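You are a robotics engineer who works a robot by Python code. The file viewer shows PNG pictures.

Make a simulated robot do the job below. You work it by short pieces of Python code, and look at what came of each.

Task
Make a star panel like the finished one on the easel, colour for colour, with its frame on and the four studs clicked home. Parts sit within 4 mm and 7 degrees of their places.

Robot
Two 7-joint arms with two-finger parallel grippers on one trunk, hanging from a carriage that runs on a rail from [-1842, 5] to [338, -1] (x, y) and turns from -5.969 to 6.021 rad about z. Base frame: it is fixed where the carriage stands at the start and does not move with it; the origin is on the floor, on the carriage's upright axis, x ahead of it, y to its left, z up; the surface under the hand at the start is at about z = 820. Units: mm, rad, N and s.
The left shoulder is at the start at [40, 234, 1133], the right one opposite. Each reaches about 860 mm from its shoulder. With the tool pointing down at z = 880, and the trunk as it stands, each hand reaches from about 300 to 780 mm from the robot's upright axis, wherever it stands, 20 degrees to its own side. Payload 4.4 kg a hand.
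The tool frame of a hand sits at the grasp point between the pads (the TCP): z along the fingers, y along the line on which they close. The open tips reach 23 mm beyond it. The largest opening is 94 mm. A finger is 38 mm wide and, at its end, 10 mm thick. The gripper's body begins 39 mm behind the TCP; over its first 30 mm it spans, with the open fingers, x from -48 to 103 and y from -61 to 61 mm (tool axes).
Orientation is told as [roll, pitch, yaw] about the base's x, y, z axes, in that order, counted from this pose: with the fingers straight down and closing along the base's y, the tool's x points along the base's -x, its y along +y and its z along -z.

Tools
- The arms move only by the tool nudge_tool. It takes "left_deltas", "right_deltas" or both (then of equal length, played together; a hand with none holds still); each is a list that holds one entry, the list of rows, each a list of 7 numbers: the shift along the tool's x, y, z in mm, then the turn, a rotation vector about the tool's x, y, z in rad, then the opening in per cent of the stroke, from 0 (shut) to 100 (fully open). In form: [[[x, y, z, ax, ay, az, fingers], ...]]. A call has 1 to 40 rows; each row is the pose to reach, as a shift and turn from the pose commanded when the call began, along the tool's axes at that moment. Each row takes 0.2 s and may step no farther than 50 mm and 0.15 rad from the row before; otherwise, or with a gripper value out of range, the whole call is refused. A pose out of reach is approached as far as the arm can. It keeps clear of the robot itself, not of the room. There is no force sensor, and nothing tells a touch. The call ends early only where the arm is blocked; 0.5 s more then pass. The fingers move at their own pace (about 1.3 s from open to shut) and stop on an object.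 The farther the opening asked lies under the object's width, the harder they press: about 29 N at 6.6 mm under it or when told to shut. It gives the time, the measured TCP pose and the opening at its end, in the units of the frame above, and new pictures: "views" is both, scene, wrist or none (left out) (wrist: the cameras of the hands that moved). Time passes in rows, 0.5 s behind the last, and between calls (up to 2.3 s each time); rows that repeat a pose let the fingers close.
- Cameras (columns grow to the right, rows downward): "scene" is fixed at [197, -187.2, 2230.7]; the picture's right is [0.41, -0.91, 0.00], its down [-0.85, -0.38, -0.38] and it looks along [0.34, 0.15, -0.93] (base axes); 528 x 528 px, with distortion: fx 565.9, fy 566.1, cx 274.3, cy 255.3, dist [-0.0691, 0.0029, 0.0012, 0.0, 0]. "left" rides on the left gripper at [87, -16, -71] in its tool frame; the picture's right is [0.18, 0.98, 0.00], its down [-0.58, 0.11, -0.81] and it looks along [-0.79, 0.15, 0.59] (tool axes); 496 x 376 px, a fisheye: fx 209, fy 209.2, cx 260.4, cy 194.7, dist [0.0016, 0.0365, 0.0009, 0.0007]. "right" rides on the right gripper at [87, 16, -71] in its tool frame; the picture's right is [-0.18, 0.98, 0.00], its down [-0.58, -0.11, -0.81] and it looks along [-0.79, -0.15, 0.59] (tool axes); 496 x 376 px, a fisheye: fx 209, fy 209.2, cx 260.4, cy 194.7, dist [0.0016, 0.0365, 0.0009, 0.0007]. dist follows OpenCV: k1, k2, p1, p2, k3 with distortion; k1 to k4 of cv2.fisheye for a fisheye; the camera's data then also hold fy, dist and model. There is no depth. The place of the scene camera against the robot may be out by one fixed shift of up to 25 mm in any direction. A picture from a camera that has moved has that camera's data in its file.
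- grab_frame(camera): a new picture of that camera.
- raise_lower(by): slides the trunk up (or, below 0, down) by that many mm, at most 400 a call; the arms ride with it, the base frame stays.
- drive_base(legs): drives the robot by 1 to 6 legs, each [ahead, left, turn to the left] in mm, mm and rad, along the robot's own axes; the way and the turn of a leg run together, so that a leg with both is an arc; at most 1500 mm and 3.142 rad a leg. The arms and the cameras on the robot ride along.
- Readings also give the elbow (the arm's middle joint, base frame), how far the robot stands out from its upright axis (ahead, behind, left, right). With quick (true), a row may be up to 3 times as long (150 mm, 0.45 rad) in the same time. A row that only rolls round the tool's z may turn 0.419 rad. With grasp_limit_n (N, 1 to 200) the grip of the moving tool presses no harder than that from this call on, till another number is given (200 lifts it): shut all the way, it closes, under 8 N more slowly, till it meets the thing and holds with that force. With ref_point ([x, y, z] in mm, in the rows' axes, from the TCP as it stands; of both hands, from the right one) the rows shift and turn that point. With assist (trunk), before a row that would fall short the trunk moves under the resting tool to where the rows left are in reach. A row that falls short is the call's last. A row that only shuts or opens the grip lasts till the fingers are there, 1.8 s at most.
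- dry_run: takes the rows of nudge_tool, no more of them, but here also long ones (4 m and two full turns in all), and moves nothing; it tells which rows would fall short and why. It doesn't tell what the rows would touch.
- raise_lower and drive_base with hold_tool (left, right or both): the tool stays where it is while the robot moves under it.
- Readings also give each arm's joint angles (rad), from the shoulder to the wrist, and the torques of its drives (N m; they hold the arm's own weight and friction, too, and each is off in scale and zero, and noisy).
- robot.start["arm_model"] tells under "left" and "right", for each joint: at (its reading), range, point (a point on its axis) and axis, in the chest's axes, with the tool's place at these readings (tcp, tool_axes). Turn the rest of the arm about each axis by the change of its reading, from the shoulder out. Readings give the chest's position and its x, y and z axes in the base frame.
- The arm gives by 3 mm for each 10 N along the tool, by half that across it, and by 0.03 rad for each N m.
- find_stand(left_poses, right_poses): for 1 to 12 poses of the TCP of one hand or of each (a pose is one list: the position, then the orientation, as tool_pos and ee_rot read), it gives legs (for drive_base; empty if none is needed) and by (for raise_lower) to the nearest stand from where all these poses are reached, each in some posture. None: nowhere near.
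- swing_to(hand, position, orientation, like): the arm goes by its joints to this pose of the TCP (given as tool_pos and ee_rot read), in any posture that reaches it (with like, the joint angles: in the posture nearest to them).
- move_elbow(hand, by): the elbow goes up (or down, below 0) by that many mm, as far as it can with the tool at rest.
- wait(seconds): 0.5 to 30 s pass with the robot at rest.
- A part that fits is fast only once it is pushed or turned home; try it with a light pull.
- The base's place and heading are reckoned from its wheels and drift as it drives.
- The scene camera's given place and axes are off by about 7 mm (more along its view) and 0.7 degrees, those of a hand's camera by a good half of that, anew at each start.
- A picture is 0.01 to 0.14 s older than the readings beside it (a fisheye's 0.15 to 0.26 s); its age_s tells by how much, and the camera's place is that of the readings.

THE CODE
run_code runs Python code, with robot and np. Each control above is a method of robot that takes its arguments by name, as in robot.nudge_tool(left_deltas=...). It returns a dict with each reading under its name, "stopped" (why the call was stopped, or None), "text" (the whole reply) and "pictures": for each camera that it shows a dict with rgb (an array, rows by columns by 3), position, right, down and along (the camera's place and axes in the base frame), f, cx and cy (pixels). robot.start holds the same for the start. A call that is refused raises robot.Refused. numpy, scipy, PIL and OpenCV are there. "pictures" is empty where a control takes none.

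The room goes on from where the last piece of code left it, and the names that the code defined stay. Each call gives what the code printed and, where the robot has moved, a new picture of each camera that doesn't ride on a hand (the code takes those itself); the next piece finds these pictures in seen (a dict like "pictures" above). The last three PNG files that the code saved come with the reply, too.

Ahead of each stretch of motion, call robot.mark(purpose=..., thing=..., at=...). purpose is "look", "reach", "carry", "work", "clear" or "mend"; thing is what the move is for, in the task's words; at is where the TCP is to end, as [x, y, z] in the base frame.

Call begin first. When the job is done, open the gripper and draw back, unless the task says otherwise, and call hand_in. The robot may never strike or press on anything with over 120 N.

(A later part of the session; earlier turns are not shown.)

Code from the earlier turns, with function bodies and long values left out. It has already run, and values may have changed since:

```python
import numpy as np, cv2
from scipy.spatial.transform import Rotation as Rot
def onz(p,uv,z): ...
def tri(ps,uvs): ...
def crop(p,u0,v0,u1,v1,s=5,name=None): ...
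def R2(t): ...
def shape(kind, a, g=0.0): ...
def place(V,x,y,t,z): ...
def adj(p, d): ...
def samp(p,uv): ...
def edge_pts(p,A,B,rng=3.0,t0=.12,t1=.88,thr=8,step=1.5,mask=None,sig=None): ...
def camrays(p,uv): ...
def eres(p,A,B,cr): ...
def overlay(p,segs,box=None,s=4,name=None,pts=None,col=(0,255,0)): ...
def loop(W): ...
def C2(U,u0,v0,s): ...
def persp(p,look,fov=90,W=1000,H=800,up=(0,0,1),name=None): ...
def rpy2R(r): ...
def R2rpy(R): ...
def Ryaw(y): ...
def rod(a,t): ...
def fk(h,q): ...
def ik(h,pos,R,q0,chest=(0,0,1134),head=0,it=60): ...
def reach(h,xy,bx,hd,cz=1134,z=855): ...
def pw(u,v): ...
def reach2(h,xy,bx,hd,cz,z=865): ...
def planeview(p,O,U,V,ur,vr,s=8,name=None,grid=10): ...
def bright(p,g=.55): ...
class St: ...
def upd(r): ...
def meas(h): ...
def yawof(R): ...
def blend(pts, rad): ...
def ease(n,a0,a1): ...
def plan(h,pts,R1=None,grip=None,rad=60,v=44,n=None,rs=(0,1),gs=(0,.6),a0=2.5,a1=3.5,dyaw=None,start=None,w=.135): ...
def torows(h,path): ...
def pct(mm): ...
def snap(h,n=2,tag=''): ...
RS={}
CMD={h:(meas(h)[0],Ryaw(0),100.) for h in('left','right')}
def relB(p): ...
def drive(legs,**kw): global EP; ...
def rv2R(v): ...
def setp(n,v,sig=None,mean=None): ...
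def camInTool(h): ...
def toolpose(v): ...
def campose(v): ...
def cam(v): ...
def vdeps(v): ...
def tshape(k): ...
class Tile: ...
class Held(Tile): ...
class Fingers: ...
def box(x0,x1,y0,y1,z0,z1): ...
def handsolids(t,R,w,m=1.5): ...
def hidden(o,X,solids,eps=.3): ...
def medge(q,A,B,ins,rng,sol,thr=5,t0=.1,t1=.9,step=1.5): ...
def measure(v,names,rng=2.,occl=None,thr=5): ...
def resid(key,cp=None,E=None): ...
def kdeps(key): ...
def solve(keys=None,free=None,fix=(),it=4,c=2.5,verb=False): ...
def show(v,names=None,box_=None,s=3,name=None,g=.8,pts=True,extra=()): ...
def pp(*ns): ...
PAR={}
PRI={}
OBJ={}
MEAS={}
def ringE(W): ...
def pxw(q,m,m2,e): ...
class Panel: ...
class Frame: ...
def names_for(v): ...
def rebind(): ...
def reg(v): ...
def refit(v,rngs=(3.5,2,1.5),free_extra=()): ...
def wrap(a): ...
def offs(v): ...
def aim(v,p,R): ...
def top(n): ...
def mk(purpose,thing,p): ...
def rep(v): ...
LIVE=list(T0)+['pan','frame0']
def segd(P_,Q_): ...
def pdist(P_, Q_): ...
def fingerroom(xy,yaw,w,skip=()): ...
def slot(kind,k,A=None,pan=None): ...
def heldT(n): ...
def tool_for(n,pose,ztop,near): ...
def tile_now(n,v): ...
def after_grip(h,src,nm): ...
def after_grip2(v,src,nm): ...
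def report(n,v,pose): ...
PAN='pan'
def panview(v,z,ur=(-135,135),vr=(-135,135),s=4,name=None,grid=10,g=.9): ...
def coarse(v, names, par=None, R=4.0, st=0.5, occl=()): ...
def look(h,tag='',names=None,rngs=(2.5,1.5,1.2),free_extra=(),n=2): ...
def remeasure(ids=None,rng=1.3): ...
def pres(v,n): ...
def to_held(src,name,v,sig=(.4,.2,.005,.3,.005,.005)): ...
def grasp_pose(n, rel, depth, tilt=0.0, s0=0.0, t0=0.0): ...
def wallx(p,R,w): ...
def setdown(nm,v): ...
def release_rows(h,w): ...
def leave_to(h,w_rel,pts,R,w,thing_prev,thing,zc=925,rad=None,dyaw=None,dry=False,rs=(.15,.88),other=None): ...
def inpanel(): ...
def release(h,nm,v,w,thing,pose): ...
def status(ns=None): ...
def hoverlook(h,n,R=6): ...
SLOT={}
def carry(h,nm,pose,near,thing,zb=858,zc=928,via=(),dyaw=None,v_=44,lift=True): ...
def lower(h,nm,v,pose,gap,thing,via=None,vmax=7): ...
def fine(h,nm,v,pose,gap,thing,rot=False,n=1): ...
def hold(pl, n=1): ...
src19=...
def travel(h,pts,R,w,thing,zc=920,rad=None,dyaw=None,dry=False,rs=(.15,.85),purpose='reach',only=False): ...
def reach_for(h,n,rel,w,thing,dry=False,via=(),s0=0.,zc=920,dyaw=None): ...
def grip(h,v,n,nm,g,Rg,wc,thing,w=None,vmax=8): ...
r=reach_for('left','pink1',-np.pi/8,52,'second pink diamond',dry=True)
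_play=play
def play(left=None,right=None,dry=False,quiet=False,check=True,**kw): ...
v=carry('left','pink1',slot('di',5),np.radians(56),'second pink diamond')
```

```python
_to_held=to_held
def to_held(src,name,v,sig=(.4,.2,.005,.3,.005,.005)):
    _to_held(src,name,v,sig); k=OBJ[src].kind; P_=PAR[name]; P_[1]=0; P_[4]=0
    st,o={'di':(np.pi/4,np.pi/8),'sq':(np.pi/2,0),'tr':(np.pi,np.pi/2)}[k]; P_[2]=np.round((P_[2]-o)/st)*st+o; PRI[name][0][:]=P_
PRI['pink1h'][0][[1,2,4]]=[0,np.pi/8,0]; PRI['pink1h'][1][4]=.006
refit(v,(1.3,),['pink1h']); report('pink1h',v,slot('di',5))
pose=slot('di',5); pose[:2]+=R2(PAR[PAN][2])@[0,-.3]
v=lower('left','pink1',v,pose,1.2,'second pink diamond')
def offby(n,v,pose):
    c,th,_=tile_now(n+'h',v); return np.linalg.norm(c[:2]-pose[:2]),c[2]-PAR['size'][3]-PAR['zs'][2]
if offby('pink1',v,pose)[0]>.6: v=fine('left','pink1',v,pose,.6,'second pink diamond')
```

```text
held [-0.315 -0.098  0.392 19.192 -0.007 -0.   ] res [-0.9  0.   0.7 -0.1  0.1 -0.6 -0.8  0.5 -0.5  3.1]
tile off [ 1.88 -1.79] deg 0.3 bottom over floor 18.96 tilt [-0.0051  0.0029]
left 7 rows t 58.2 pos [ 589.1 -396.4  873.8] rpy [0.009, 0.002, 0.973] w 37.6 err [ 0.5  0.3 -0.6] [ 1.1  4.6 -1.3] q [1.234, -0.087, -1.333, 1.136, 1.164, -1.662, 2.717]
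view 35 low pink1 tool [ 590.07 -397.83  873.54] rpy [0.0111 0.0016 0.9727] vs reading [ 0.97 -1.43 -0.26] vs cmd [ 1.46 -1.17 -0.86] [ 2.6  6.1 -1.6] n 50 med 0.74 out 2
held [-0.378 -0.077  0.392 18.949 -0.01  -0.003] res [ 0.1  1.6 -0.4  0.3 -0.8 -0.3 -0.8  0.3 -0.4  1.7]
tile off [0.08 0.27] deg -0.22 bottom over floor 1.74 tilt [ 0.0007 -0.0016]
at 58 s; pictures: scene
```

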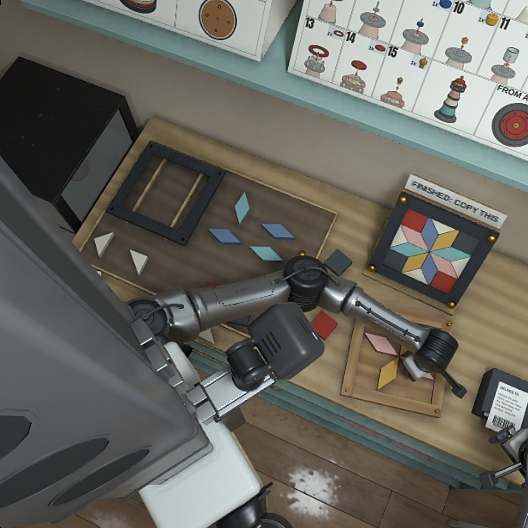

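```python
src20=r'''
def gaps(kind,pose,skip=()):
    V=place(tshape(kind),*pose,0)[:,:2]; x,y,t=PAR[PAN]; L=(V-[x,y])@R2(t)
    out={n:pdist(V,OBJ[n].verts()[0][:,:2]) for n in inpanel() if n not in skip}
    for j,nm in enumerate(('u','v')):
        out['+'+nm]=PAR['pdim'][1]-L[:,j].max(); out['-'+nm]=PAR['pdim'][1]+L[:,j].min()
    return {k:round(float(g),2) for k,g in out.items() if g<5}
def bestpose(kind,k,lam=.04,wall=0.):
    from scipy.optimize import minimize
    p0=slot(kind,k); x,y,t=PAR[PAN]; others=[OBJ[n].verts()[0][:,:2] for n in inpanel()]
    V0=place(tshape(kind),*p0,0)[:,:2]; others=[o for o in others if pdist(V0,o)<6]
    def cost(d):
        V=place(tshape(kind),*(p0+d*[1,1,.02]),0)[:,:2]; L=(V-[x,y])@R2(t)
        g=np.r_[[pdist(V,o) for o in others],PAR['pdim'][1]-L.max(0)+wall,PAR['pdim'][1]+L.min(0)+wall]
        return np.exp(-g/.6).sum()+lam*(d@d)
    d=minimize(cost,np.zeros(3),method='Nelder-Mead',options=dict(initial_simplex=np.r_[np.zeros((1,3)),np.eye(3)*.4],xatol=.02,fatol=1e-4)).x
    p=p0+d*[1,1,.02]; print('best',kind,k,'shift uv',(R2(-t)@d[:2]).round(2),'deg',np.degrees(d[2]*.02).round(2),gaps(kind,p)); return p
def tips(v):
    t,R=toolpose(v); w=v['w']/2; C=np.array([[a,b,PAR['fing'][1]] for a in(-19,19) for b in(-w-9,w+9)])@R.T+t
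    return C[:,2].min()-PAR['zs'][2]-PAR['size'][3]
'''
open('lib20.py','w').write(src20); exec(src20)
v=release('left','pink1',v,47,'second pink diamond',('di',5))
v=reach_for('left','blue1',-np.pi/8,52,'blue diamond')
assert len(MEAS[v['id'],'blue1']['i'])>=4
v=grip('left',v,'blue1','blue1',*grasp_pose('blue1',-np.pi/8,4.0),34.5,'blue diamond')
assert 37<RS['left_gripper_width']<39 and PAR['blue1h'][3]<21.2
v=carry('left','blue1',slot('di',0),np.radians(11),'blue diamond'); status(); pose=bestpose('di',0)
show(v,None,(0,0,496,260),3,'a.png')
```

```text
view 36 released pink1 tool [ 590.45 -396.74  873.39] rpy [0.0125 0.0019 0.9738] vs reading [ 1.65 -0.14 -0.51] vs cmd [ 1.84 -0.07 -1.01] [ 3.2  7.4 -0.6] n 52 med 0.67 out 4
(36, 'pink1p') [0 1 5 2 3] [-0.18  0.09 -0.03 -0.19  0.08]
  pink1p ('di', 5) off uv [0.68 1.14] deg -0.28
finger room {'teal1': 12.1}
left 18 rows t 62.9 pos [790.2  67.9 879.3] rpy [0.003, -0.003, 1.173] w 51.8 err [ 0.8  0.2 -0.5] [ 3.9  1.6 -0.8] q [0.969, 1.166, -1.103, 1.918, 1.328, -1.566, 2.452]
coarse (array([0.5, 0. ]), np.float64(1.173899977054624))
view 37 hover blue1 tool [789.36  67.28 878.79] rpy [ 0.0029 -0.0033  1.1737] vs reading [-0.84 -0.62 -0.51] vs cmd [-0.   -0.38 -1.04] [ 4.1  1.4 -0.2] n 50 med 0.61 out 5
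(37, 'blue1') [0 1 5 2 3] [-0.12  0.   -0.08 -0.01  0.02]
blue1 moved [0.029 0.009 0.   ]
left 5 rows t 64.9 pos [790.6  67.8 861.8] rpy [0.003, -0.003, 1.173] w 37.9 err [ 1.2 -0.3 -1.1] [ 8.   3.  -1.1] q [0.942, 1.159, -1.112, 1.906, 1.304, -1.534, 2.449]
view 38 grip blue1 tool [789.3   66.79 862.05] rpy [ 0.0033 -0.0005  1.1737] vs reading [-1.3  -1.01  0.25] vs cmd [-0.1  -1.26 -0.82] [ 5.8  4.2 -0.4] n 36 med 0.6 out 3
held [ 0.774  0.     0.393 19.215  0.     0.   ] moved [ 0.225 -0.164 -0.   ] res [-1.2  1.1 -0.5  0.5  0.3 -0.5 -0.6  0.5 -0.1  0.2]
left 17 rows t 68.5 pos [ 644.9 -317.7  891. ] rpy [0.009, 0.001, 0.195] w 38.0 err [ 2.5  1.3 -1.4] [8.6 3.1 4.4] q [1.253, 0.166, -1.333, 1.403, 1.232, -1.698, 1.95]
view 39 hover place blue1 tool [ 644.58 -318.49  892.73] rpy [0.0086 0.0027 0.1933] vs reading [-0.32 -0.79  1.73] vs cmd [2.18 0.55 0.34] [7.8 4.7 2.7] n 106 med 0.43 out 3
held [ 0.65  -0.088  0.393 19.173 -0.009 -0.001] res [-0.3  0.1  0.4 -0.2  0.2 -0.2 -0.   0.  -0.   0.3]
tile off [1.99 0.59] deg 0.19 bottom over floor 20.7 tilt [0.0011 0.0011]
  yel1p ('di', 7) off uv [-0.58 -0.45] deg -0.21
  yel2p ('di', 3) off uv [ 0.66 -0.57] deg -0.26
  pink2p ('di', 1) off uv [0.1  0.09] deg 0.02
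  pink1p ('di', 5) off uv [0.67 1.03] deg -0.25
best di 0 shift uv [0.25 0.1 ] deg 0.02 {'yel1p': 1.86, 'yel2p': 3.37, 'pink2p': 1.58, 'pink1p': 2.55, '+u': 1.78}
at 69 s; pictures: scene, a.png
```

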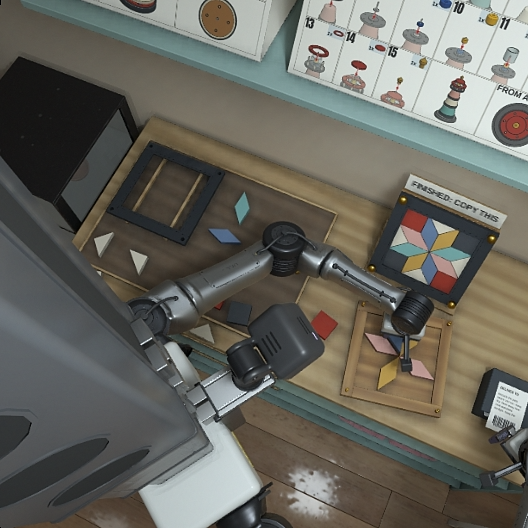

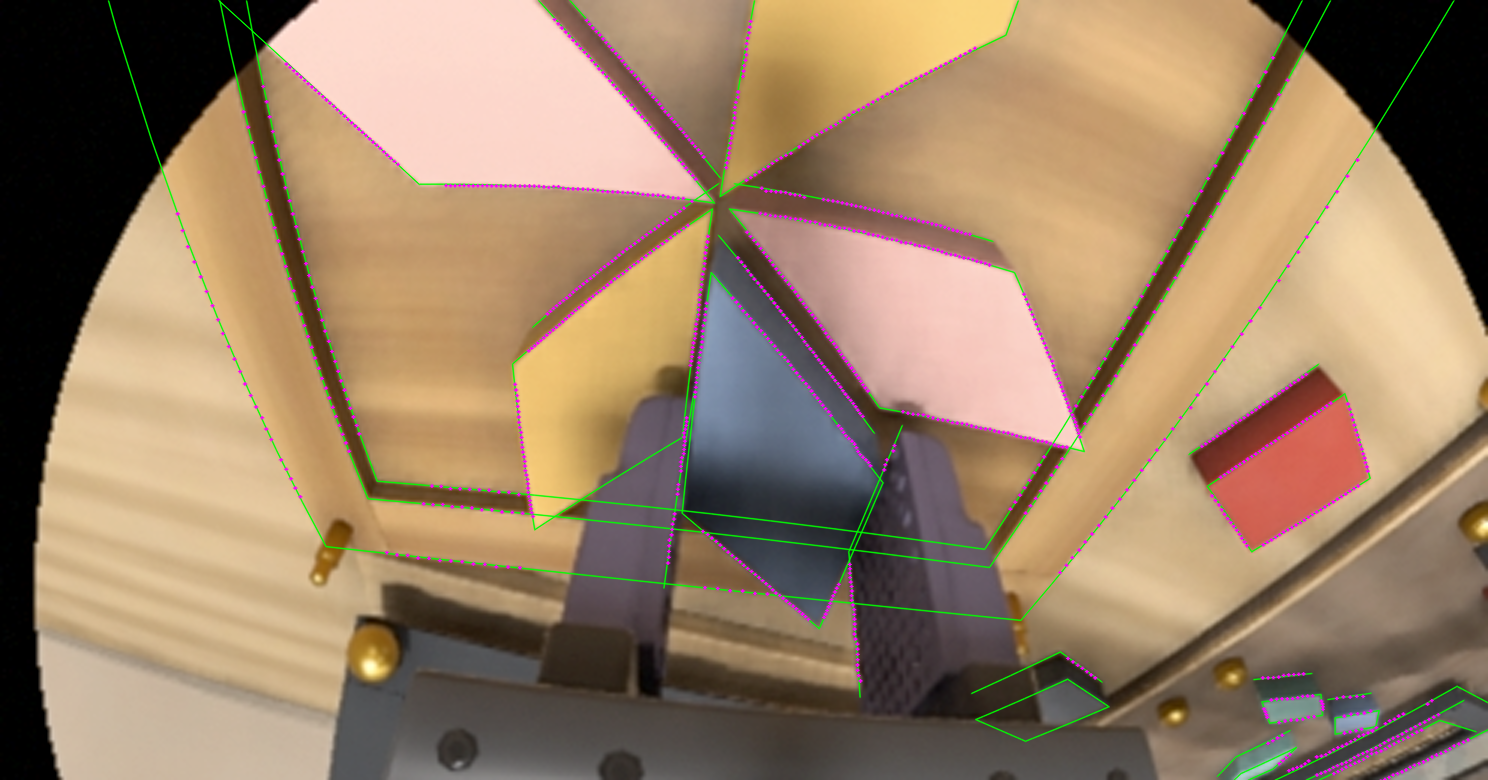

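```python
def settle(h,nm=None,s=.5):
    r=robot.wait(seconds=s); upd(r); n=[nm+'h'] if nm else []
    v=look(h,'settled',LIVE+n,free_extra=n+inpanel()); rep(v); return v
v=settle('left','blue1'); report('blue1h',v,pose); print(RS['clock'],RS['left_tool_pos'])
solve(it=2,verb=True); pp('m_left','fing','zs','size','pan','pdim'); status()
```

```text
view 40 settled tool [ 644.67 -318.3   891.4 ] rpy [0.0087 0.0027 0.1942] vs reading [-0.13 -0.4   0.2 ] vs cmd [ 2.27  0.74 -0.99] [7.9 4.8 3.6] n 100 med 0.47 out 2
held [ 0.635 -0.093  0.393 19.154 -0.01  -0.001] res [-0.5  0.3 -0.1 -0.1  0.3 -0.2  0.   0.1 -0.1  0.2]
tile off [1.84 0.62] deg 0.22 bottom over floor 19.38 tilt [0.0013 0.0018]
69.0 [644.8, -317.9, 891.2]
n 2464 median|r| 0.49 >3: 0.02
m_left [ 0.5497 -1.162   2.5423  0.0015  0.0026 -0.001 ] +- [0.1849 0.0664 0.2173 0.0004 0.0004 0.0003]
fing [19.1704 23.2507  0.6138] +- [0.2346 0.217  0.0489]
zs [819.6077 827.6793 837.6096] +- [0.2583 0.2603 0.2589]
size [54.6196 53.9654 54.3673 15.1917] +- [0.0481 0.0439 0.2373 0.0318]
pan [ 599.8957 -347.198     0.1898] +- [0.2214 0.2052 0.0006]
pdim [122.4456  95.9739   7.3458] +- [0.0865 0.0676 0.0329]
  yel1p ('di', 7) off uv [-0.53 -0.37] deg -0.17
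  yel2p ('di', 3) off uv [ 0.53 -0.49] deg -0.19
  pink2p ('di', 1) off uv [0.13 0.18] deg 0.03
  pink1p ('di', 5) off uv [0.73 0.94] deg -0.14
at 69 s; pictures: scene
```

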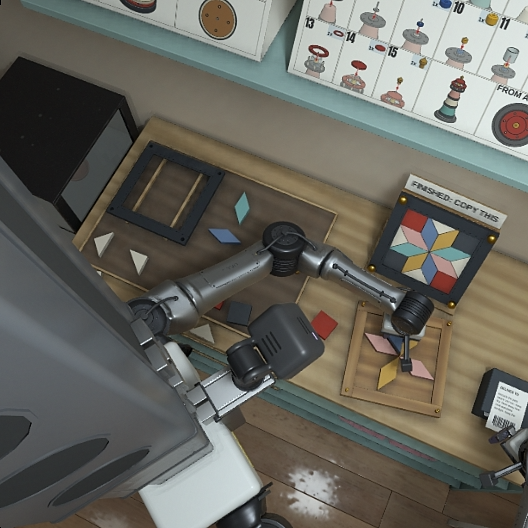

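```python
src21=r'''
def engage(nm): return PAR['fing'][1]-PAR[nm+'h'][3]
def insert(h,nm,v,pose,thing,clear=1.5,gap=None,zoff=None):
    n=nm+'h'; gap=engage(nm)+clear if gap is None else gap
    p,R=tool_for(n,pose,PAR['zs'][2]+gap+PAR['size'][3],yawof(CMD[h][1])); p,R=aim(v,p,R); p0,R0,g=CMD[h]
    if zoff is not None: p[2]+=offs(v)[0][2]-zoff
    rv=Rot.from_matrix(R0.T@R).as_rotvec(); a=np.r_[p[:2],p0[2]-1.]
    pl=[(p0+(a-p0)*.85,R0@rv2R(rv*.85),g)]+plan(h,[p],R,v=5.5,a0=1.6,a1=2,start=(a,R,g))
    mk('carry',thing,p); play(**{h:hold(pl,2)})
    v=look(h,'low '+nm,LIVE+[n],free_extra=[n]+inpanel()); rep(v); report(n,v,pose)
    c,th,_=tile_now(n,v); print('tips over tops',tips(v).round(2),'gaps',gaps(OBJ[n].kind,np.r_[c[:2],th])); return v
'''
open('lib21.py','w').write(src21); exec(src21)
pose=bestpose('di',0)
v=insert('left','blue1',v,pose,'blue diamond'); status()
show(v,None,(60,0,440,240),4,'a.png')
```

```text
best di 0 shift uv [0.32 0.16] deg 0.03 {'yel1p': 1.81, 'yel2p': 3.42, 'pink2p': 1.58, 'pink1p': 2.58, '+u': 1.8}
left 8 rows t 70.7 pos [ 642.  -320.4  876.9] rpy [0.007, 0.001, 0.195] w 38.0 err [ 1.5 -0.7 -1.8] [5.3 3.4 8.3] q [1.232, 0.159, -1.342, 1.393, 1.215, -1.679, 1.95]
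view 41 low blue1 tool [ 641.97 -319.55  877.07] rpy [0.0081 0.002  0.1949] vs reading [-0.03  0.85  0.17] vs cmd [ 1.45  0.13 -1.61] [6.3 4.7 8.3] n 96 med 0.63 out 1
held [ 0.376 -0.113  0.392 19.045 -0.01   0.   ] res [ 0.1 -0.2 -1.1 -0.4 -1.7 -1.2  0.   0.4]
tile off [-1.09 -0.92] deg 0.21 bottom over floor 5.23 tilt [0.0018 0.0019]
tips over tops 0.76 gaps {'yel1p': 0.95, 'yel2p': 2.18, 'pink2p': 1.18, 'pink1p': 1.14, '+u': 3.12}
  yel1p ('di', 7) off uv [-0.54 -0.38] deg -0.16
  yel2p ('di', 3) off uv [ 0.51 -0.48] deg -0.17
  pink2p ('di', 1) off uv [0.14 0.2 ] deg 0.03
  pink1p ('di', 5) off uv [0.73 0.93] deg -0.12
at 71 s; pictures: scene, a.png
```

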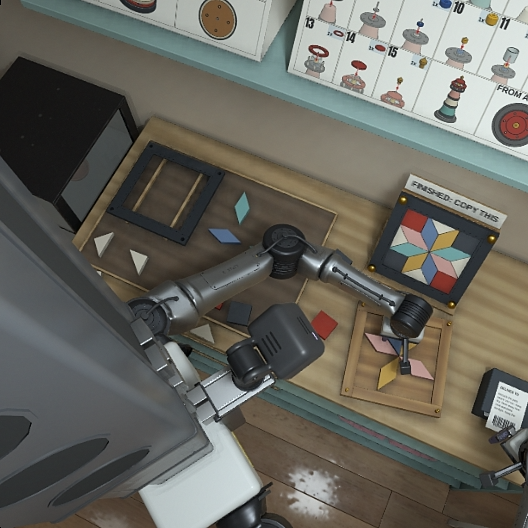

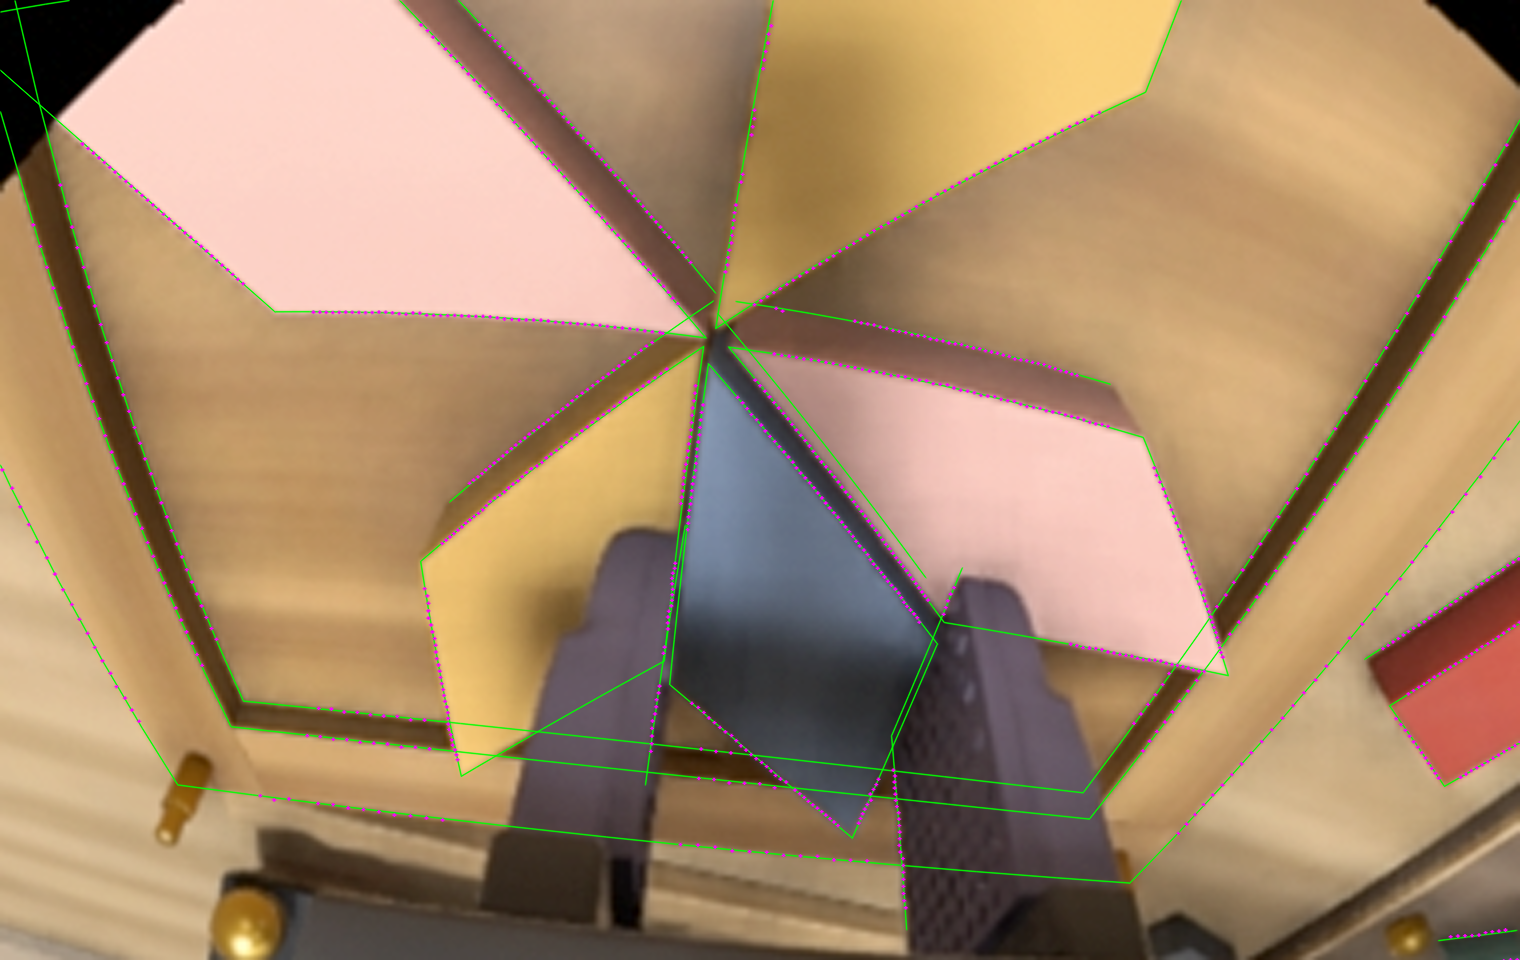

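```python
v=release('left','blue1',v,45,'blue diamond',('di',0))
refit(v,(1.5,1.2),inpanel()); status()
for n in inpanel(): pres(v,n)
show(v,None,(60,0,440,240),4,'a.png',pts=False)
```

```text
view 42 released blue1 tool [ 641.93 -319.52  877.17] rpy [0.0078 0.0021 0.1852] vs reading [-0.07  0.88  0.17] vs cmd [ 1.42  0.16 -1.51] [ 5.9  4.7 -1.5] n 90 med 0.73 out 11
(42, 'blue1p') [0 1 2 3] [-0.17 -0.11 -0.17 -0.57]
  blue1p ('di', 0) off uv [-0.25  0.5 ] deg 0.07
  yel1p ('di', 7) off uv [-0.55 -0.39] deg -0.16
  yel2p ('di', 3) off uv [ 0.49 -0.47] deg -0.14
  pink2p ('di', 1) off uv [0.14 0.22] deg 0.05
  pink1p ('di', 5) off uv [0.73 0.94] deg -0.11
  blue1p ('di', 0) off uv [-0.22  0.49] deg 0.04
(42, 'yel1p') [0 4 1] [0.86 0.98 0.92]
(42, 'yel2p') [1 2] [-0.11  0.01]
(42, 'pink2p') [0 1 5 2 3] [ 0.03 -0.02 -0.11 -0.44 -0.05]
(42, 'pink1p') [0 4 2 3] [-0.03 -0.01  0.01  0.03]
(42, 'blue1p') [0 1 2 3] [-0.13 -0.08 -0.17 -0.6 ]
at 72 s; pictures: scene, a.png
```

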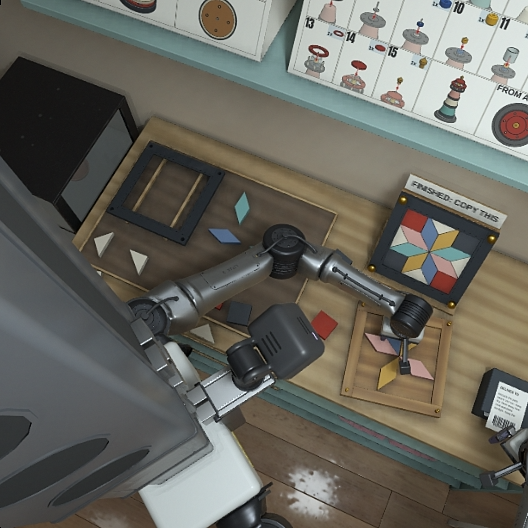

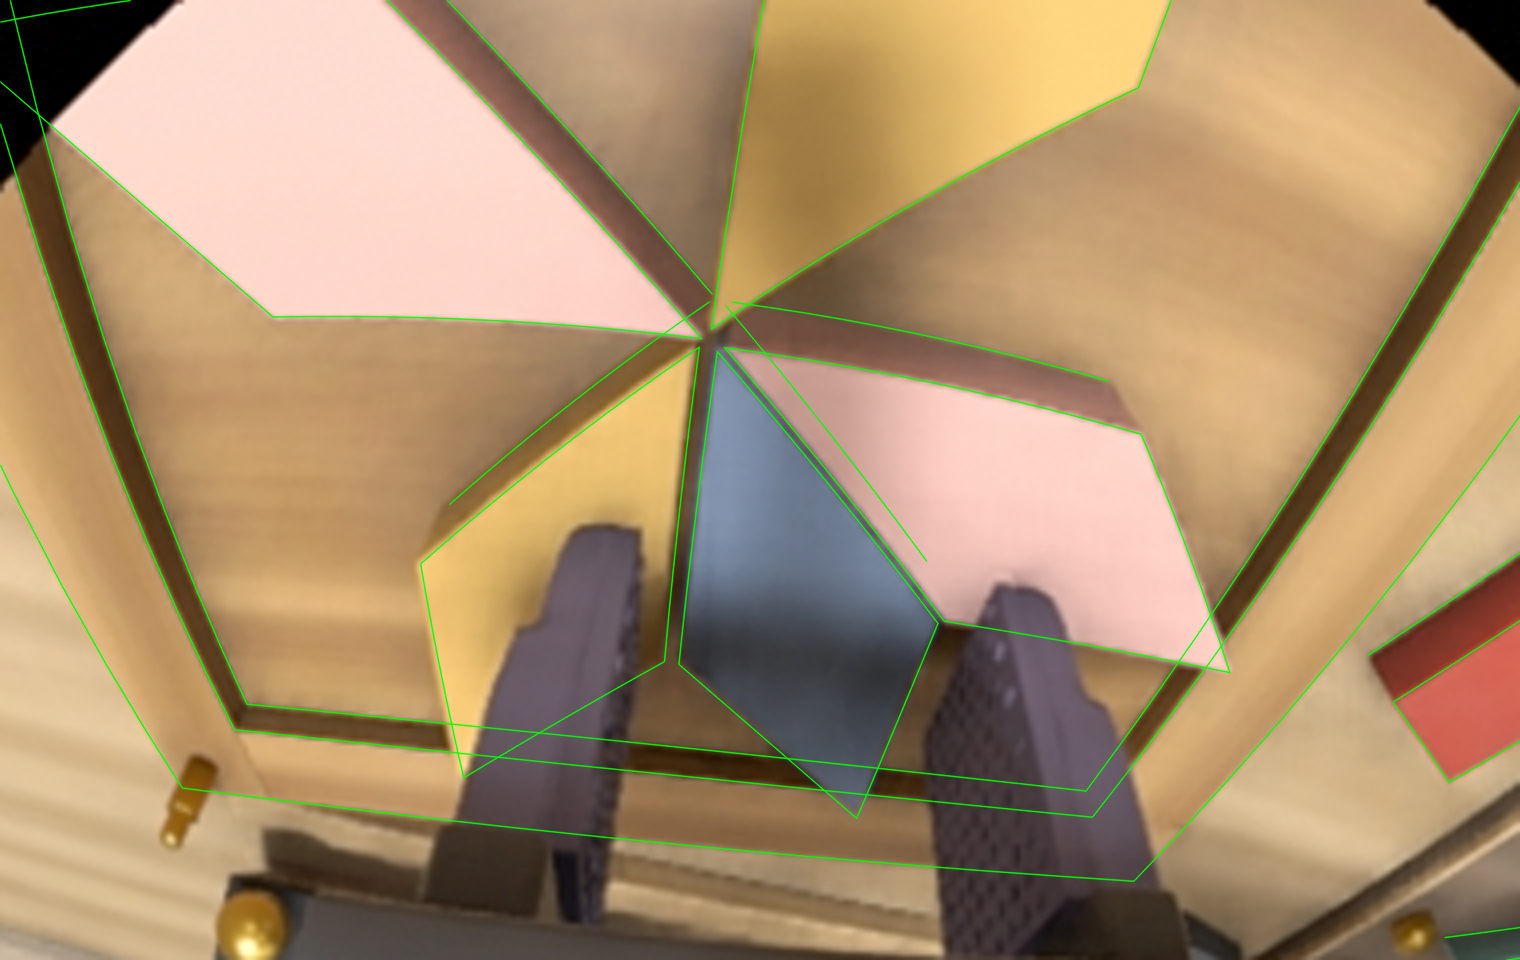

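```python
src22=r'''
def tool_for(n,pose,ztop,near):
    sv=PAR[n].copy()
    if abs(sv[4])<.03 and abs(sv[5])<.03: PAR[n][4:]=0
    pl,Rl=heldT(n); PAR[n][:]=sv; best=None; m={'di':2,'sq':4,'tr':1}[OBJ[n].kind]
    for j in range(m):
        R=rod([0,0,1],pose[2]+2*np.pi*j/m)@Rl.T; d=abs(wrap(yawof(R)-near))
        if best is None or d<best[0]: best=(d,R)
    R=best[1]; return np.r_[pose[:2],ztop]-R@pl,R
def reinst(v,thr=.5,force=()):
    # a laid tile whose edges no longer fit has moved: give it a new pose
    new=[]
    for n in inpanel():
        k=(v['id'],n)
        if k not in MEAS and n not in force: continue
        if sum(1 for kk in MEAS if kk[1]==n and kk[0]!=v['id'])==0: continue
        if n in force or np.sort(abs((resid(k).reshape(-1,2)*MEAS[k]['sig'][:,None]).mean(1)))[-2:].mean()>thr:
            m=n+"'"; Tile(m,OBJ[n].kind,PAR[n],2); PRI[m][1][:]=[1.,1.,.012]; SLOT[m]=SLOT[n]; LIVE[LIVE.index(n)]=m
            v['names']=[m if x==n else x for x in v['names']]; MEAS.pop(k,None); new.append(m)
    if new: refit(v,(2.,1.5,1.2),inpanel()+[x for x in v['names'] if type(OBJ[x]).__name__=='Held']); print('moved:',new)
def release(h,nm,v,w,thing,pose):
    setdown(nm,v); mk('clear',thing,CMD[h][0]); play(**{h:release_rows(h,w)},quiet=True)
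    v=look(h,'released '+nm,free_extra=[nm+'p']); SLOT[nm+'p']=pose; reinst(v); rep(v); pres(v,nm+'p'); status(); return v
'''
open('lib22.py','w').write(src22); exec(src22)
reinst(v); status(); pres(v,"yel1p'")
v=reach_for('left','blue2',-np.pi/8,52,'second blue diamond')
assert len(MEAS[v['id'],'blue2']['i'])>=4
v=grip('left',v,'blue2','blue2',*grasp_pose('blue2',-np.pi/8,3.6),34.5,'second blue diamond')
assert 37<RS['left_gripper_width']<39 and PAR['blue2h'][3]<21.3
v=carry('left','blue2',slot('di',4),np.radians(11),'second blue diamond'); reinst(v); status(); pose=bestpose('di',4)
show(v,None,(0,0,496,260),3,'a.png')
```

```text
moved: ["yel1p'"]
  yel1p' ('di', 7) off uv [-0.67 -1.16] deg -0.3
  yel2p ('di', 3) off uv [ 0.5  -0.47] deg -0.16
  pink2p ('di', 1) off uv [0.14 0.22] deg 0.05
  pink1p ('di', 5) off uv [0.73 0.92] deg -0.11
  blue1p ('di', 0) off uv [-0.25  0.43] deg 0.03
(42, "yel1p'") [0 4 1 3] [-0.05  0.17 -0.   -0.08]
finger room {}
left 19 rows t 75.4 pos [716.6 193.5 881.7] rpy [0.009, 0.003, 1.173] w 52.1 err [-0.9  0.   1.8] [ 0.7  9.5 -0.3] q [0.89, 1.599, -1.213, 2.21, 1.396, -1.306, 2.386]
coarse (array([0., 0.]), np.float64(1.2603720776591585))
view 43 hover blue2 tool [718.72 193.79 881.63] rpy [0.009  0.0031 1.1701] vs reading [ 2.12  0.29 -0.07] vs cmd [1.21 0.29 1.76] [ 0.6  9.5 -3.3] n 52 med 0.63 out 2
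(43, 'blue2') [0 1 5 2 3] [-0.04  0.01 -0.03  0.03  0.05]
blue2 moved [ 0.02  -0.013 -0.   ]
left 6 rows t 77.8 pos [716.9 193.5 860.3] rpy [-0.002, -0.009, 1.179] w 37.8 err [ 0.6  0.3 -0.2] [8.2 4.2 2.8] q [0.857, 1.581, -1.239, 2.204, 1.333, -1.265, 2.421]
view 44 grip blue2 tool [716.29 193.11 860.16] rpy [-0.0037 -0.0083  1.1792] vs reading [-0.61 -0.39 -0.14] vs cmd [-0.04 -0.08 -0.35] [6.9 2.9 3. ] n 46 med 0.62 out 2
held [ 0.445  0.     0.393 17.296  0.     0.008] moved [-0.845  0.097  0.003] res [ 0.8 -0.3  0.1  0.7 -0.3 -0.8 -1.   1.3  0.7 -0.1]
left 21 rows t 82.2 pos [ 556.6 -375.6  887.7] rpy [0.006, 0.001, 0.196] w 37.8 err [ 0.3  0.1 -2.8] [5.7 2.1 6.2] q [1.3, -0.031, -1.447, 1.328, 1.279, -1.634, 2.107]
view 45 hover place blue2 tool [ 557.39 -375.62  889.72] rpy [0.0049 0.0006 0.1951] vs reading [ 0.79 -0.02  2.02] vs cmd [ 1.14  0.13 -0.77] [4.7 1.6 5.4] n 94 med 0.56 out 1
held [ 0.428 -0.05   0.39  17.392 -0.005  0.003] res [ 0.6 -1.   0.7 -0.3  0.2 -0.5  0.8 -0.7  0.7 -0.4]
tile off [1.1  0.16] deg 0.14 bottom over floor 19.53 tilt [0.0034 0.001 ]
  yel1p' ('di', 7) off uv [-0.68 -1.13] deg -0.29
  yel2p ('di', 3) off uv [ 0.49 -0.48] deg -0.14
  pink2p ('di', 1) off uv [0.14 0.22] deg 0.05
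  pink1p ('di', 5) off uv [0.72 0.93] deg -0.12
  blue1p ('di', 0) off uv [-0.23  0.47] deg 0.05
best di 4 shift uv [-0.45 -0.4 ] deg -0.12 {"yel1p'": 3.33, 'yel2p': 1.34, 'pink2p': 4.38, 'pink1p': 1.32, 'blue1p': 4.36, '-u': 1.63}
at 82 s; pictures: scene, a.png
```

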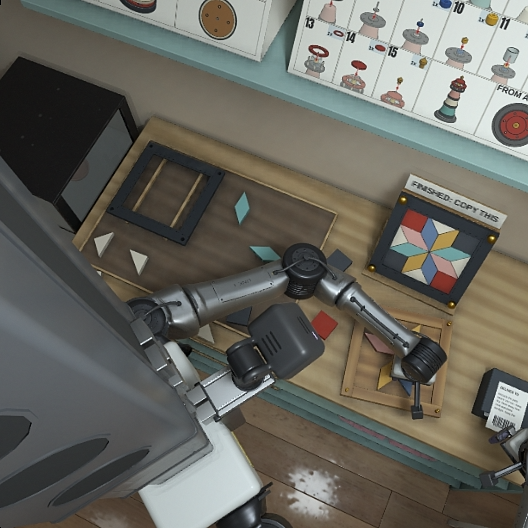

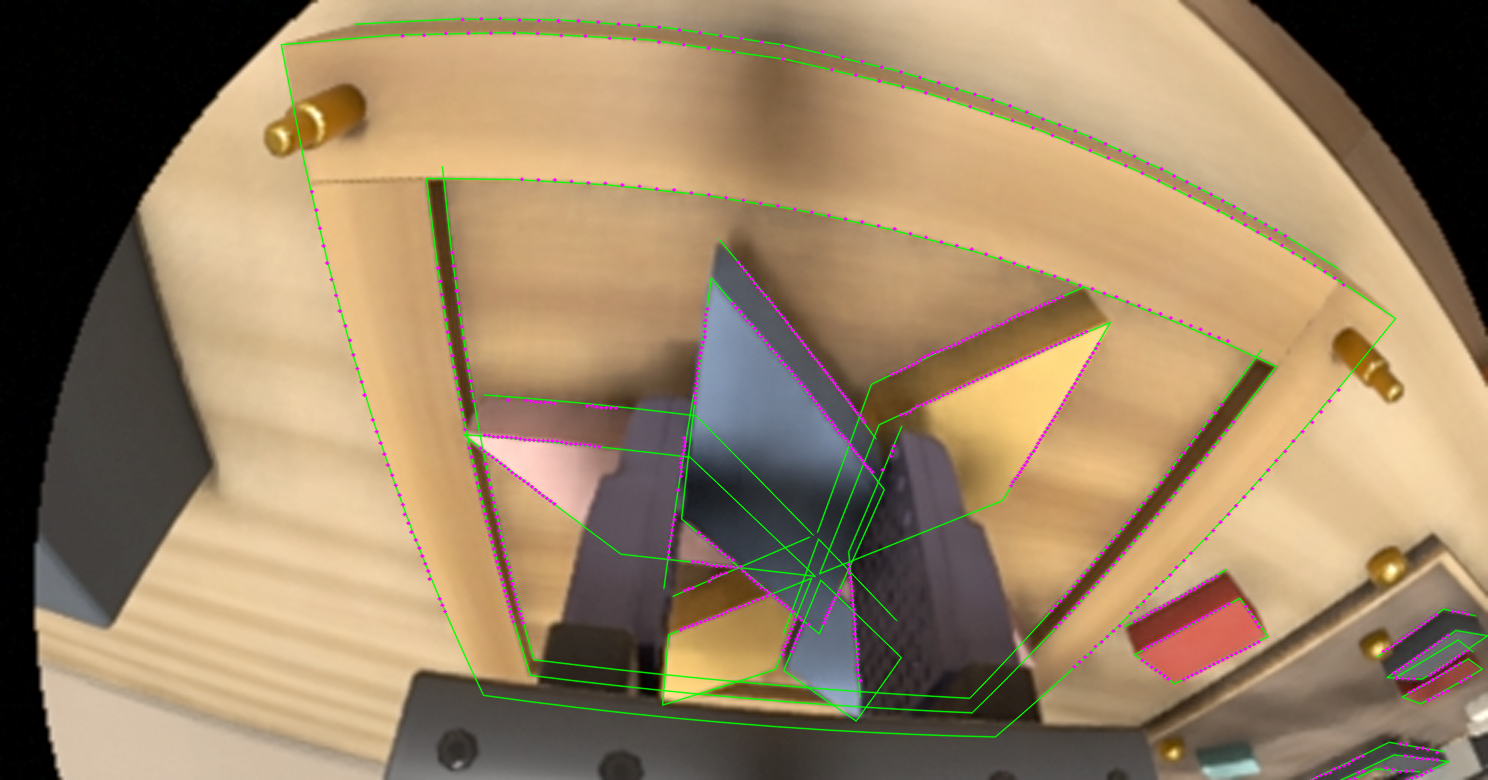

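```python
v=settle('left','blue2'); report('blue2h',v,pose)
v=insert('left','blue2',v,pose,'second blue diamond',clear=2.2); reinst(v); status()
show(v,None,(60,0,440,240),4,'a.png',pts=False)
```

```text
view 46 settled tool [ 557.16 -374.87  888.69] rpy [0.005  0.001  0.1957] vs reading [0.46 0.73 0.89] vs cmd [ 0.91  0.87 -1.8 ] [4.7 2.  6. ] n 94 med 0.55 out 2
held [ 0.46  -0.043  0.39  17.438 -0.004  0.002] res [ 1.3 -0.6  0.3 -0.4  0.2 -0.4  0.7 -0.5  0.4 -0.9]
tile off [1.26 1.39] deg 0.32 bottom over floor 18.44 tilt [ 0.0036 -0.0002]
left 6 rows t 83.9 pos [ 555.1 -376.4  878.5] rpy [0.005, 0.002, 0.185] w 37.8 err [ 0.1  0.7 -1.6] [9.2 4.9 0.9] q [1.286, -0.037, -1.456, 1.312, 1.267, -1.62, 2.093]
view 47 low blue2 tool [ 556.25 -376.59  878.76] rpy [0.0047 0.0016 0.1869] vs reading [ 1.15 -0.19  0.26] vs cmd [ 1.29  0.46 -1.29] [9.  4.4 2.7] n 88 med 0.56 out 2
held [ 0.485 -0.038  0.39  17.468 -0.004  0.002] res [-0.2  0.   0.3 -0.1  0.3 -0.1  0.2 -0.8  0.4 -0.4]
tile off [ 0.36 -0.33] deg -0.19 bottom over floor 8.49 tilt [ 0.0041 -0.0004]
tips over tops 2.55 gaps {"yel1p'": 2.96, 'yel2p': 1.73, 'pink2p': 4.57, 'pink1p': 0.7, 'blue1p': 4.41, '-u': 1.86}
  yel1p' ('di', 7) off uv [-0.69 -1.12] deg -0.36
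  yel2p ('di', 3) off uv [ 0.47 -0.47] deg -0.13
  pink2p ('di', 1) off uv [0.14 0.22] deg 0.05
  pink1p ('di', 5) off uv [0.71 0.93] deg -0.15
  blue1p ('di', 0) off uv [-0.23  0.49] deg 0.09
at 84 s; pictures: scene, a.png
```

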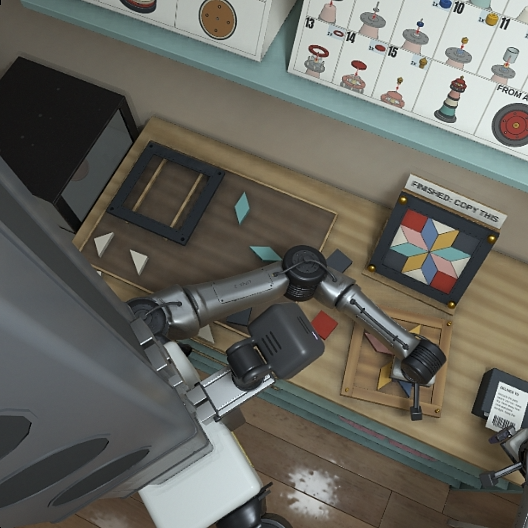

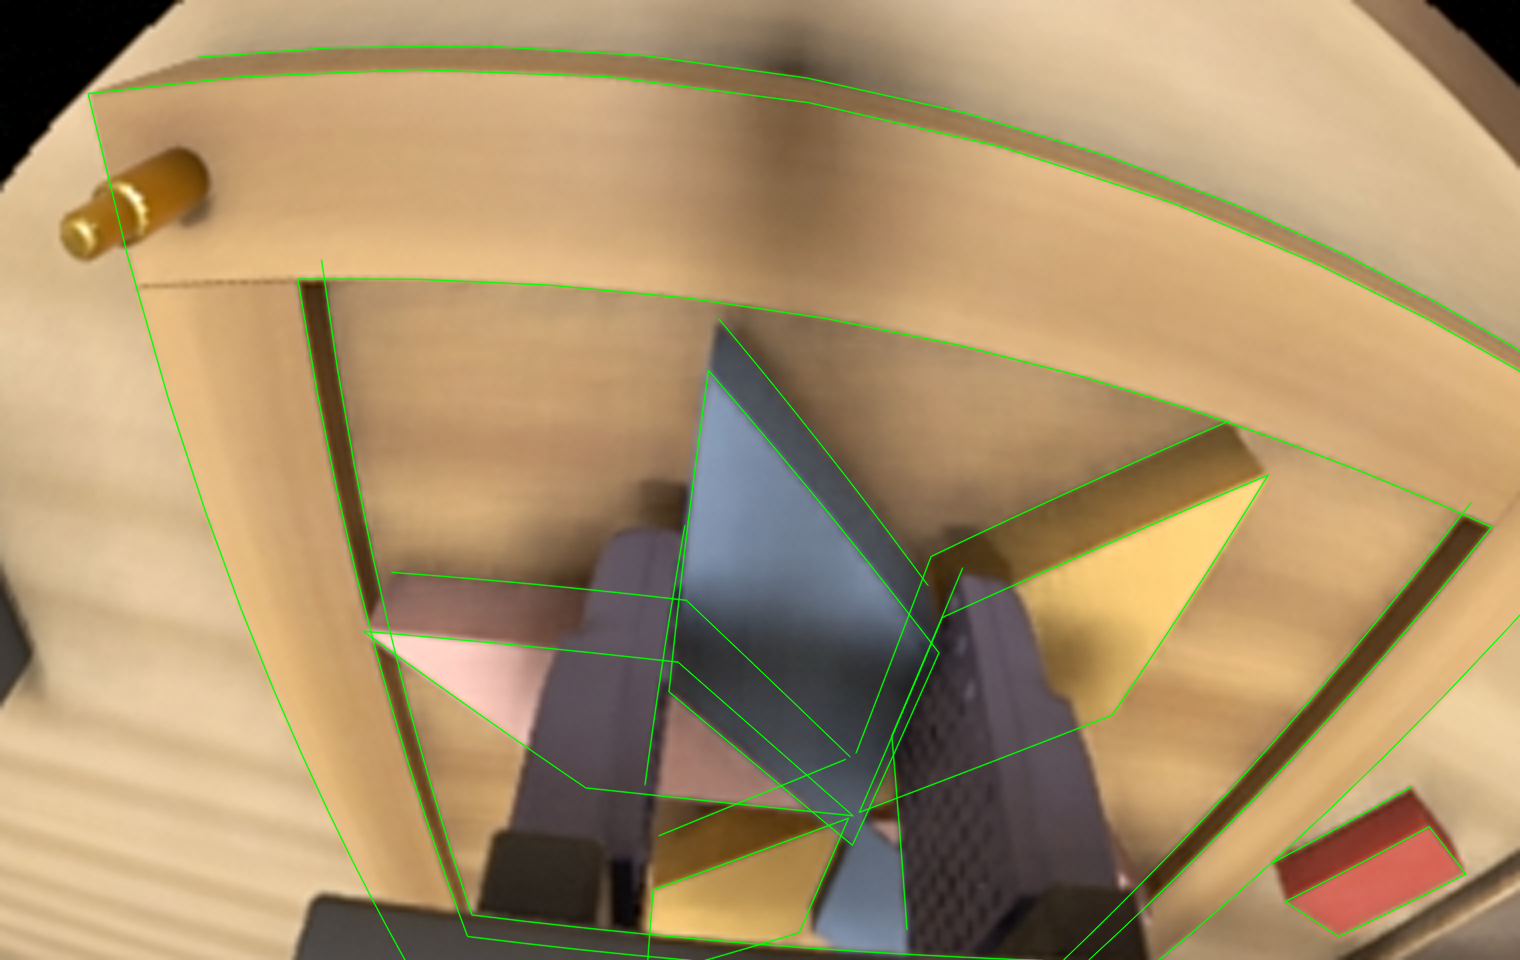

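```python
v=release('left','blue2',v,45,'second blue diamond',('di',4))
show(v,None,(60,0,440,240),4,'a.png',pts=False)
assert len(MEAS[v['id'],'blue2p']['i'])>=3 and np.median(abs(resid((v['id'],'blue2p'))))<2
v=reach_for('left','teal2',np.pi/8,52,'teal diamond')
assert len(MEAS[v['id'],'teal2']['i'])>=4
v=grip('left',v,'teal2','teal2',*grasp_pose('teal2',np.pi/8,3.4),34.5,'teal diamond')
assert 37<RS['left_gripper_width']<39 and PAR['teal2h'][3]<21.4
v=carry('left','teal2',slot('di',2),np.radians(-34),'teal diamond'); v=settle('left','teal2'); reinst(v); status(); pose=bestpose('di',2); report('teal2h',v,pose)
show(v,None,(0,0,496,260),3,'b.png')
```

```text
moved: ["pink2p'", "pink1p'"]
view 48 released blue2 tool [ 556.2  -376.37  878.2 ] rpy [-0.0036 -0.0013  0.1868] vs reading [ 1.1  -0.17 -0.3 ] vs cmd [ 1.24  0.68 -1.86] [1.4 0.1 2.7] n 94 med 0.54 out 3
(48, 'blue2p') [0 1 5 2 3] [ 0.13  0.16 -0.08 -0.    0.85]
  yel1p' ('di', 7) off uv [-0.71 -1.12] deg -0.37
  yel2p ('di', 3) off uv [ 0.45 -0.47] deg -0.12
  pink2p' ('di', 1) off uv [-0.19  0.55] deg -0.05
  pink1p' ('di', 5) off uv [0.68 0.47] deg -0.54
  blue1p ('di', 0) off uv [-0.22  0.48] deg 0.06
  blue2p ('di', 4) off uv [-0.1  -1.15] deg -0.72
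finger room {}
left 21 rows t 89.1 pos [814.1 187.6 879.1] rpy [0.004, -0.001, 0.695] w 51.9 err [ 0.5  1.4 -0.8] [3.7 1.8 1. ] q [1.051, 1.44, -1.278, 1.878, 1.44, -1.384, 1.714]
coarse (array([0. , 0.5]), np.float64(1.2447921887961455))
view 49 hover teal2 tool [813.53 187.29 879.8 ] rpy [ 0.0035 -0.0001  0.694 ] vs reading [-0.57 -0.31  0.7 ] vs cmd [-0.11  1.09 -0.07] [ 2.8  2.2 -0. ] n 32 med 0.56 out 2
(49, 'teal2') [0 1 2 6 3] [-0.03  0.05 -0.08 -0.26  0.13]
teal2 moved [ 0.018  0.027 -0.001]
left 5 rows t 91.0 pos [813.1 185.7 862.3] rpy [0.004, -0.003, 0.695] w 38.0 err [-0.7  0.6 -0.2] [7.8 2.4 2. ] q [1.025, 1.426, -1.29, 1.864, 1.419, -1.347, 1.716]
view 50 grip teal2 tool [813.88 185.64 862.62] rpy [ 0.0012 -0.0013  0.694 ] vs reading [ 0.78 -0.06  0.32] vs cmd [0.11 0.5  0.08] [4.5 1.9 1. ] n 26 med 0.6 out 0
held [ 0.356  0.    -0.393 19.753  0.     0.001] moved [ 0.267 -0.043  0.009] res [-0.4  0.5  0.3 -0.3  1.2 -0.2 -1.7 -0.4]
left 20 rows t 95.2 pos [ 572.6 -303.6  892.7] rpy [-0.001, 0.003, -0.591] w 37.7 err [ 1.5  0.2 -0.2] [0.8 3.  4.6] q [1.297, 0.173, -1.452, 1.62, 1.307, -1.651, 1.407]
view 51 hover place teal2 tool [ 572.7  -303.63  892.2 ] rpy [-0.0017  0.0014 -0.5914] vs reading [ 0.1  -0.03 -0.5 ] vs cmd [ 1.56  0.16 -0.74] [-0.6  2.1  4.3] n 88 med 0.67 out 6
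held [ 0.284  0.077 -0.391 19.694  0.001 -0.003] res [-0.4  0.2 -0.4  0.7 -0.9  0.9 -0.4  0.1]
tile off [1.5  0.25] deg 0.35 bottom over floor 19.71 tilt [-0.001   0.0019]
view 52 settled tool [ 572.16 -302.84  891.87] rpy [-0.0015  0.0017 -0.5916] vs reading [-0.54  0.66 -0.83] vs cmd [ 1.02  0.95 -1.08] [-0.3  2.2  4.1] n 88 med 0.58 out 7
  yel1p' ('di', 7) off uv [-0.67 -1.17] deg -0.4
  yel2p ('di', 3) off uv [ 0.49 -0.48] deg -0.15
  pink2p' ('di', 1) off uv [-0.15  0.51] deg -0.14
  pink1p' ('di', 5) off uv [0.5  0.28] deg -0.63
  blue1p ('di', 0) off uv [-1.14  0.44] deg -0.06
  blue2p ('di', 4) off uv [-0.04 -1.3 ] deg -0.99
best di 2 shift uv [-0.44  0.42] deg -0.15 {"yel1p'": 4.44, 'yel2p': 1.41, "pink2p'": 1.73, "pink1p'": 4.08, 'blue1p': 2.06, 'blue2p': 4.93, '+v': 1.65}
held [ 0.292  0.126 -0.39  19.752  0.001 -0.002] res [-0.5 -0.  -0.4  0.6 -0.8  0.9 -0.5  0.2]
tile off [1.5  0.75] deg 0.55 bottom over floor 19.31 tilt [-0.0006  0.0006]
at 96 s; pictures: scene, a.png, b.png
```

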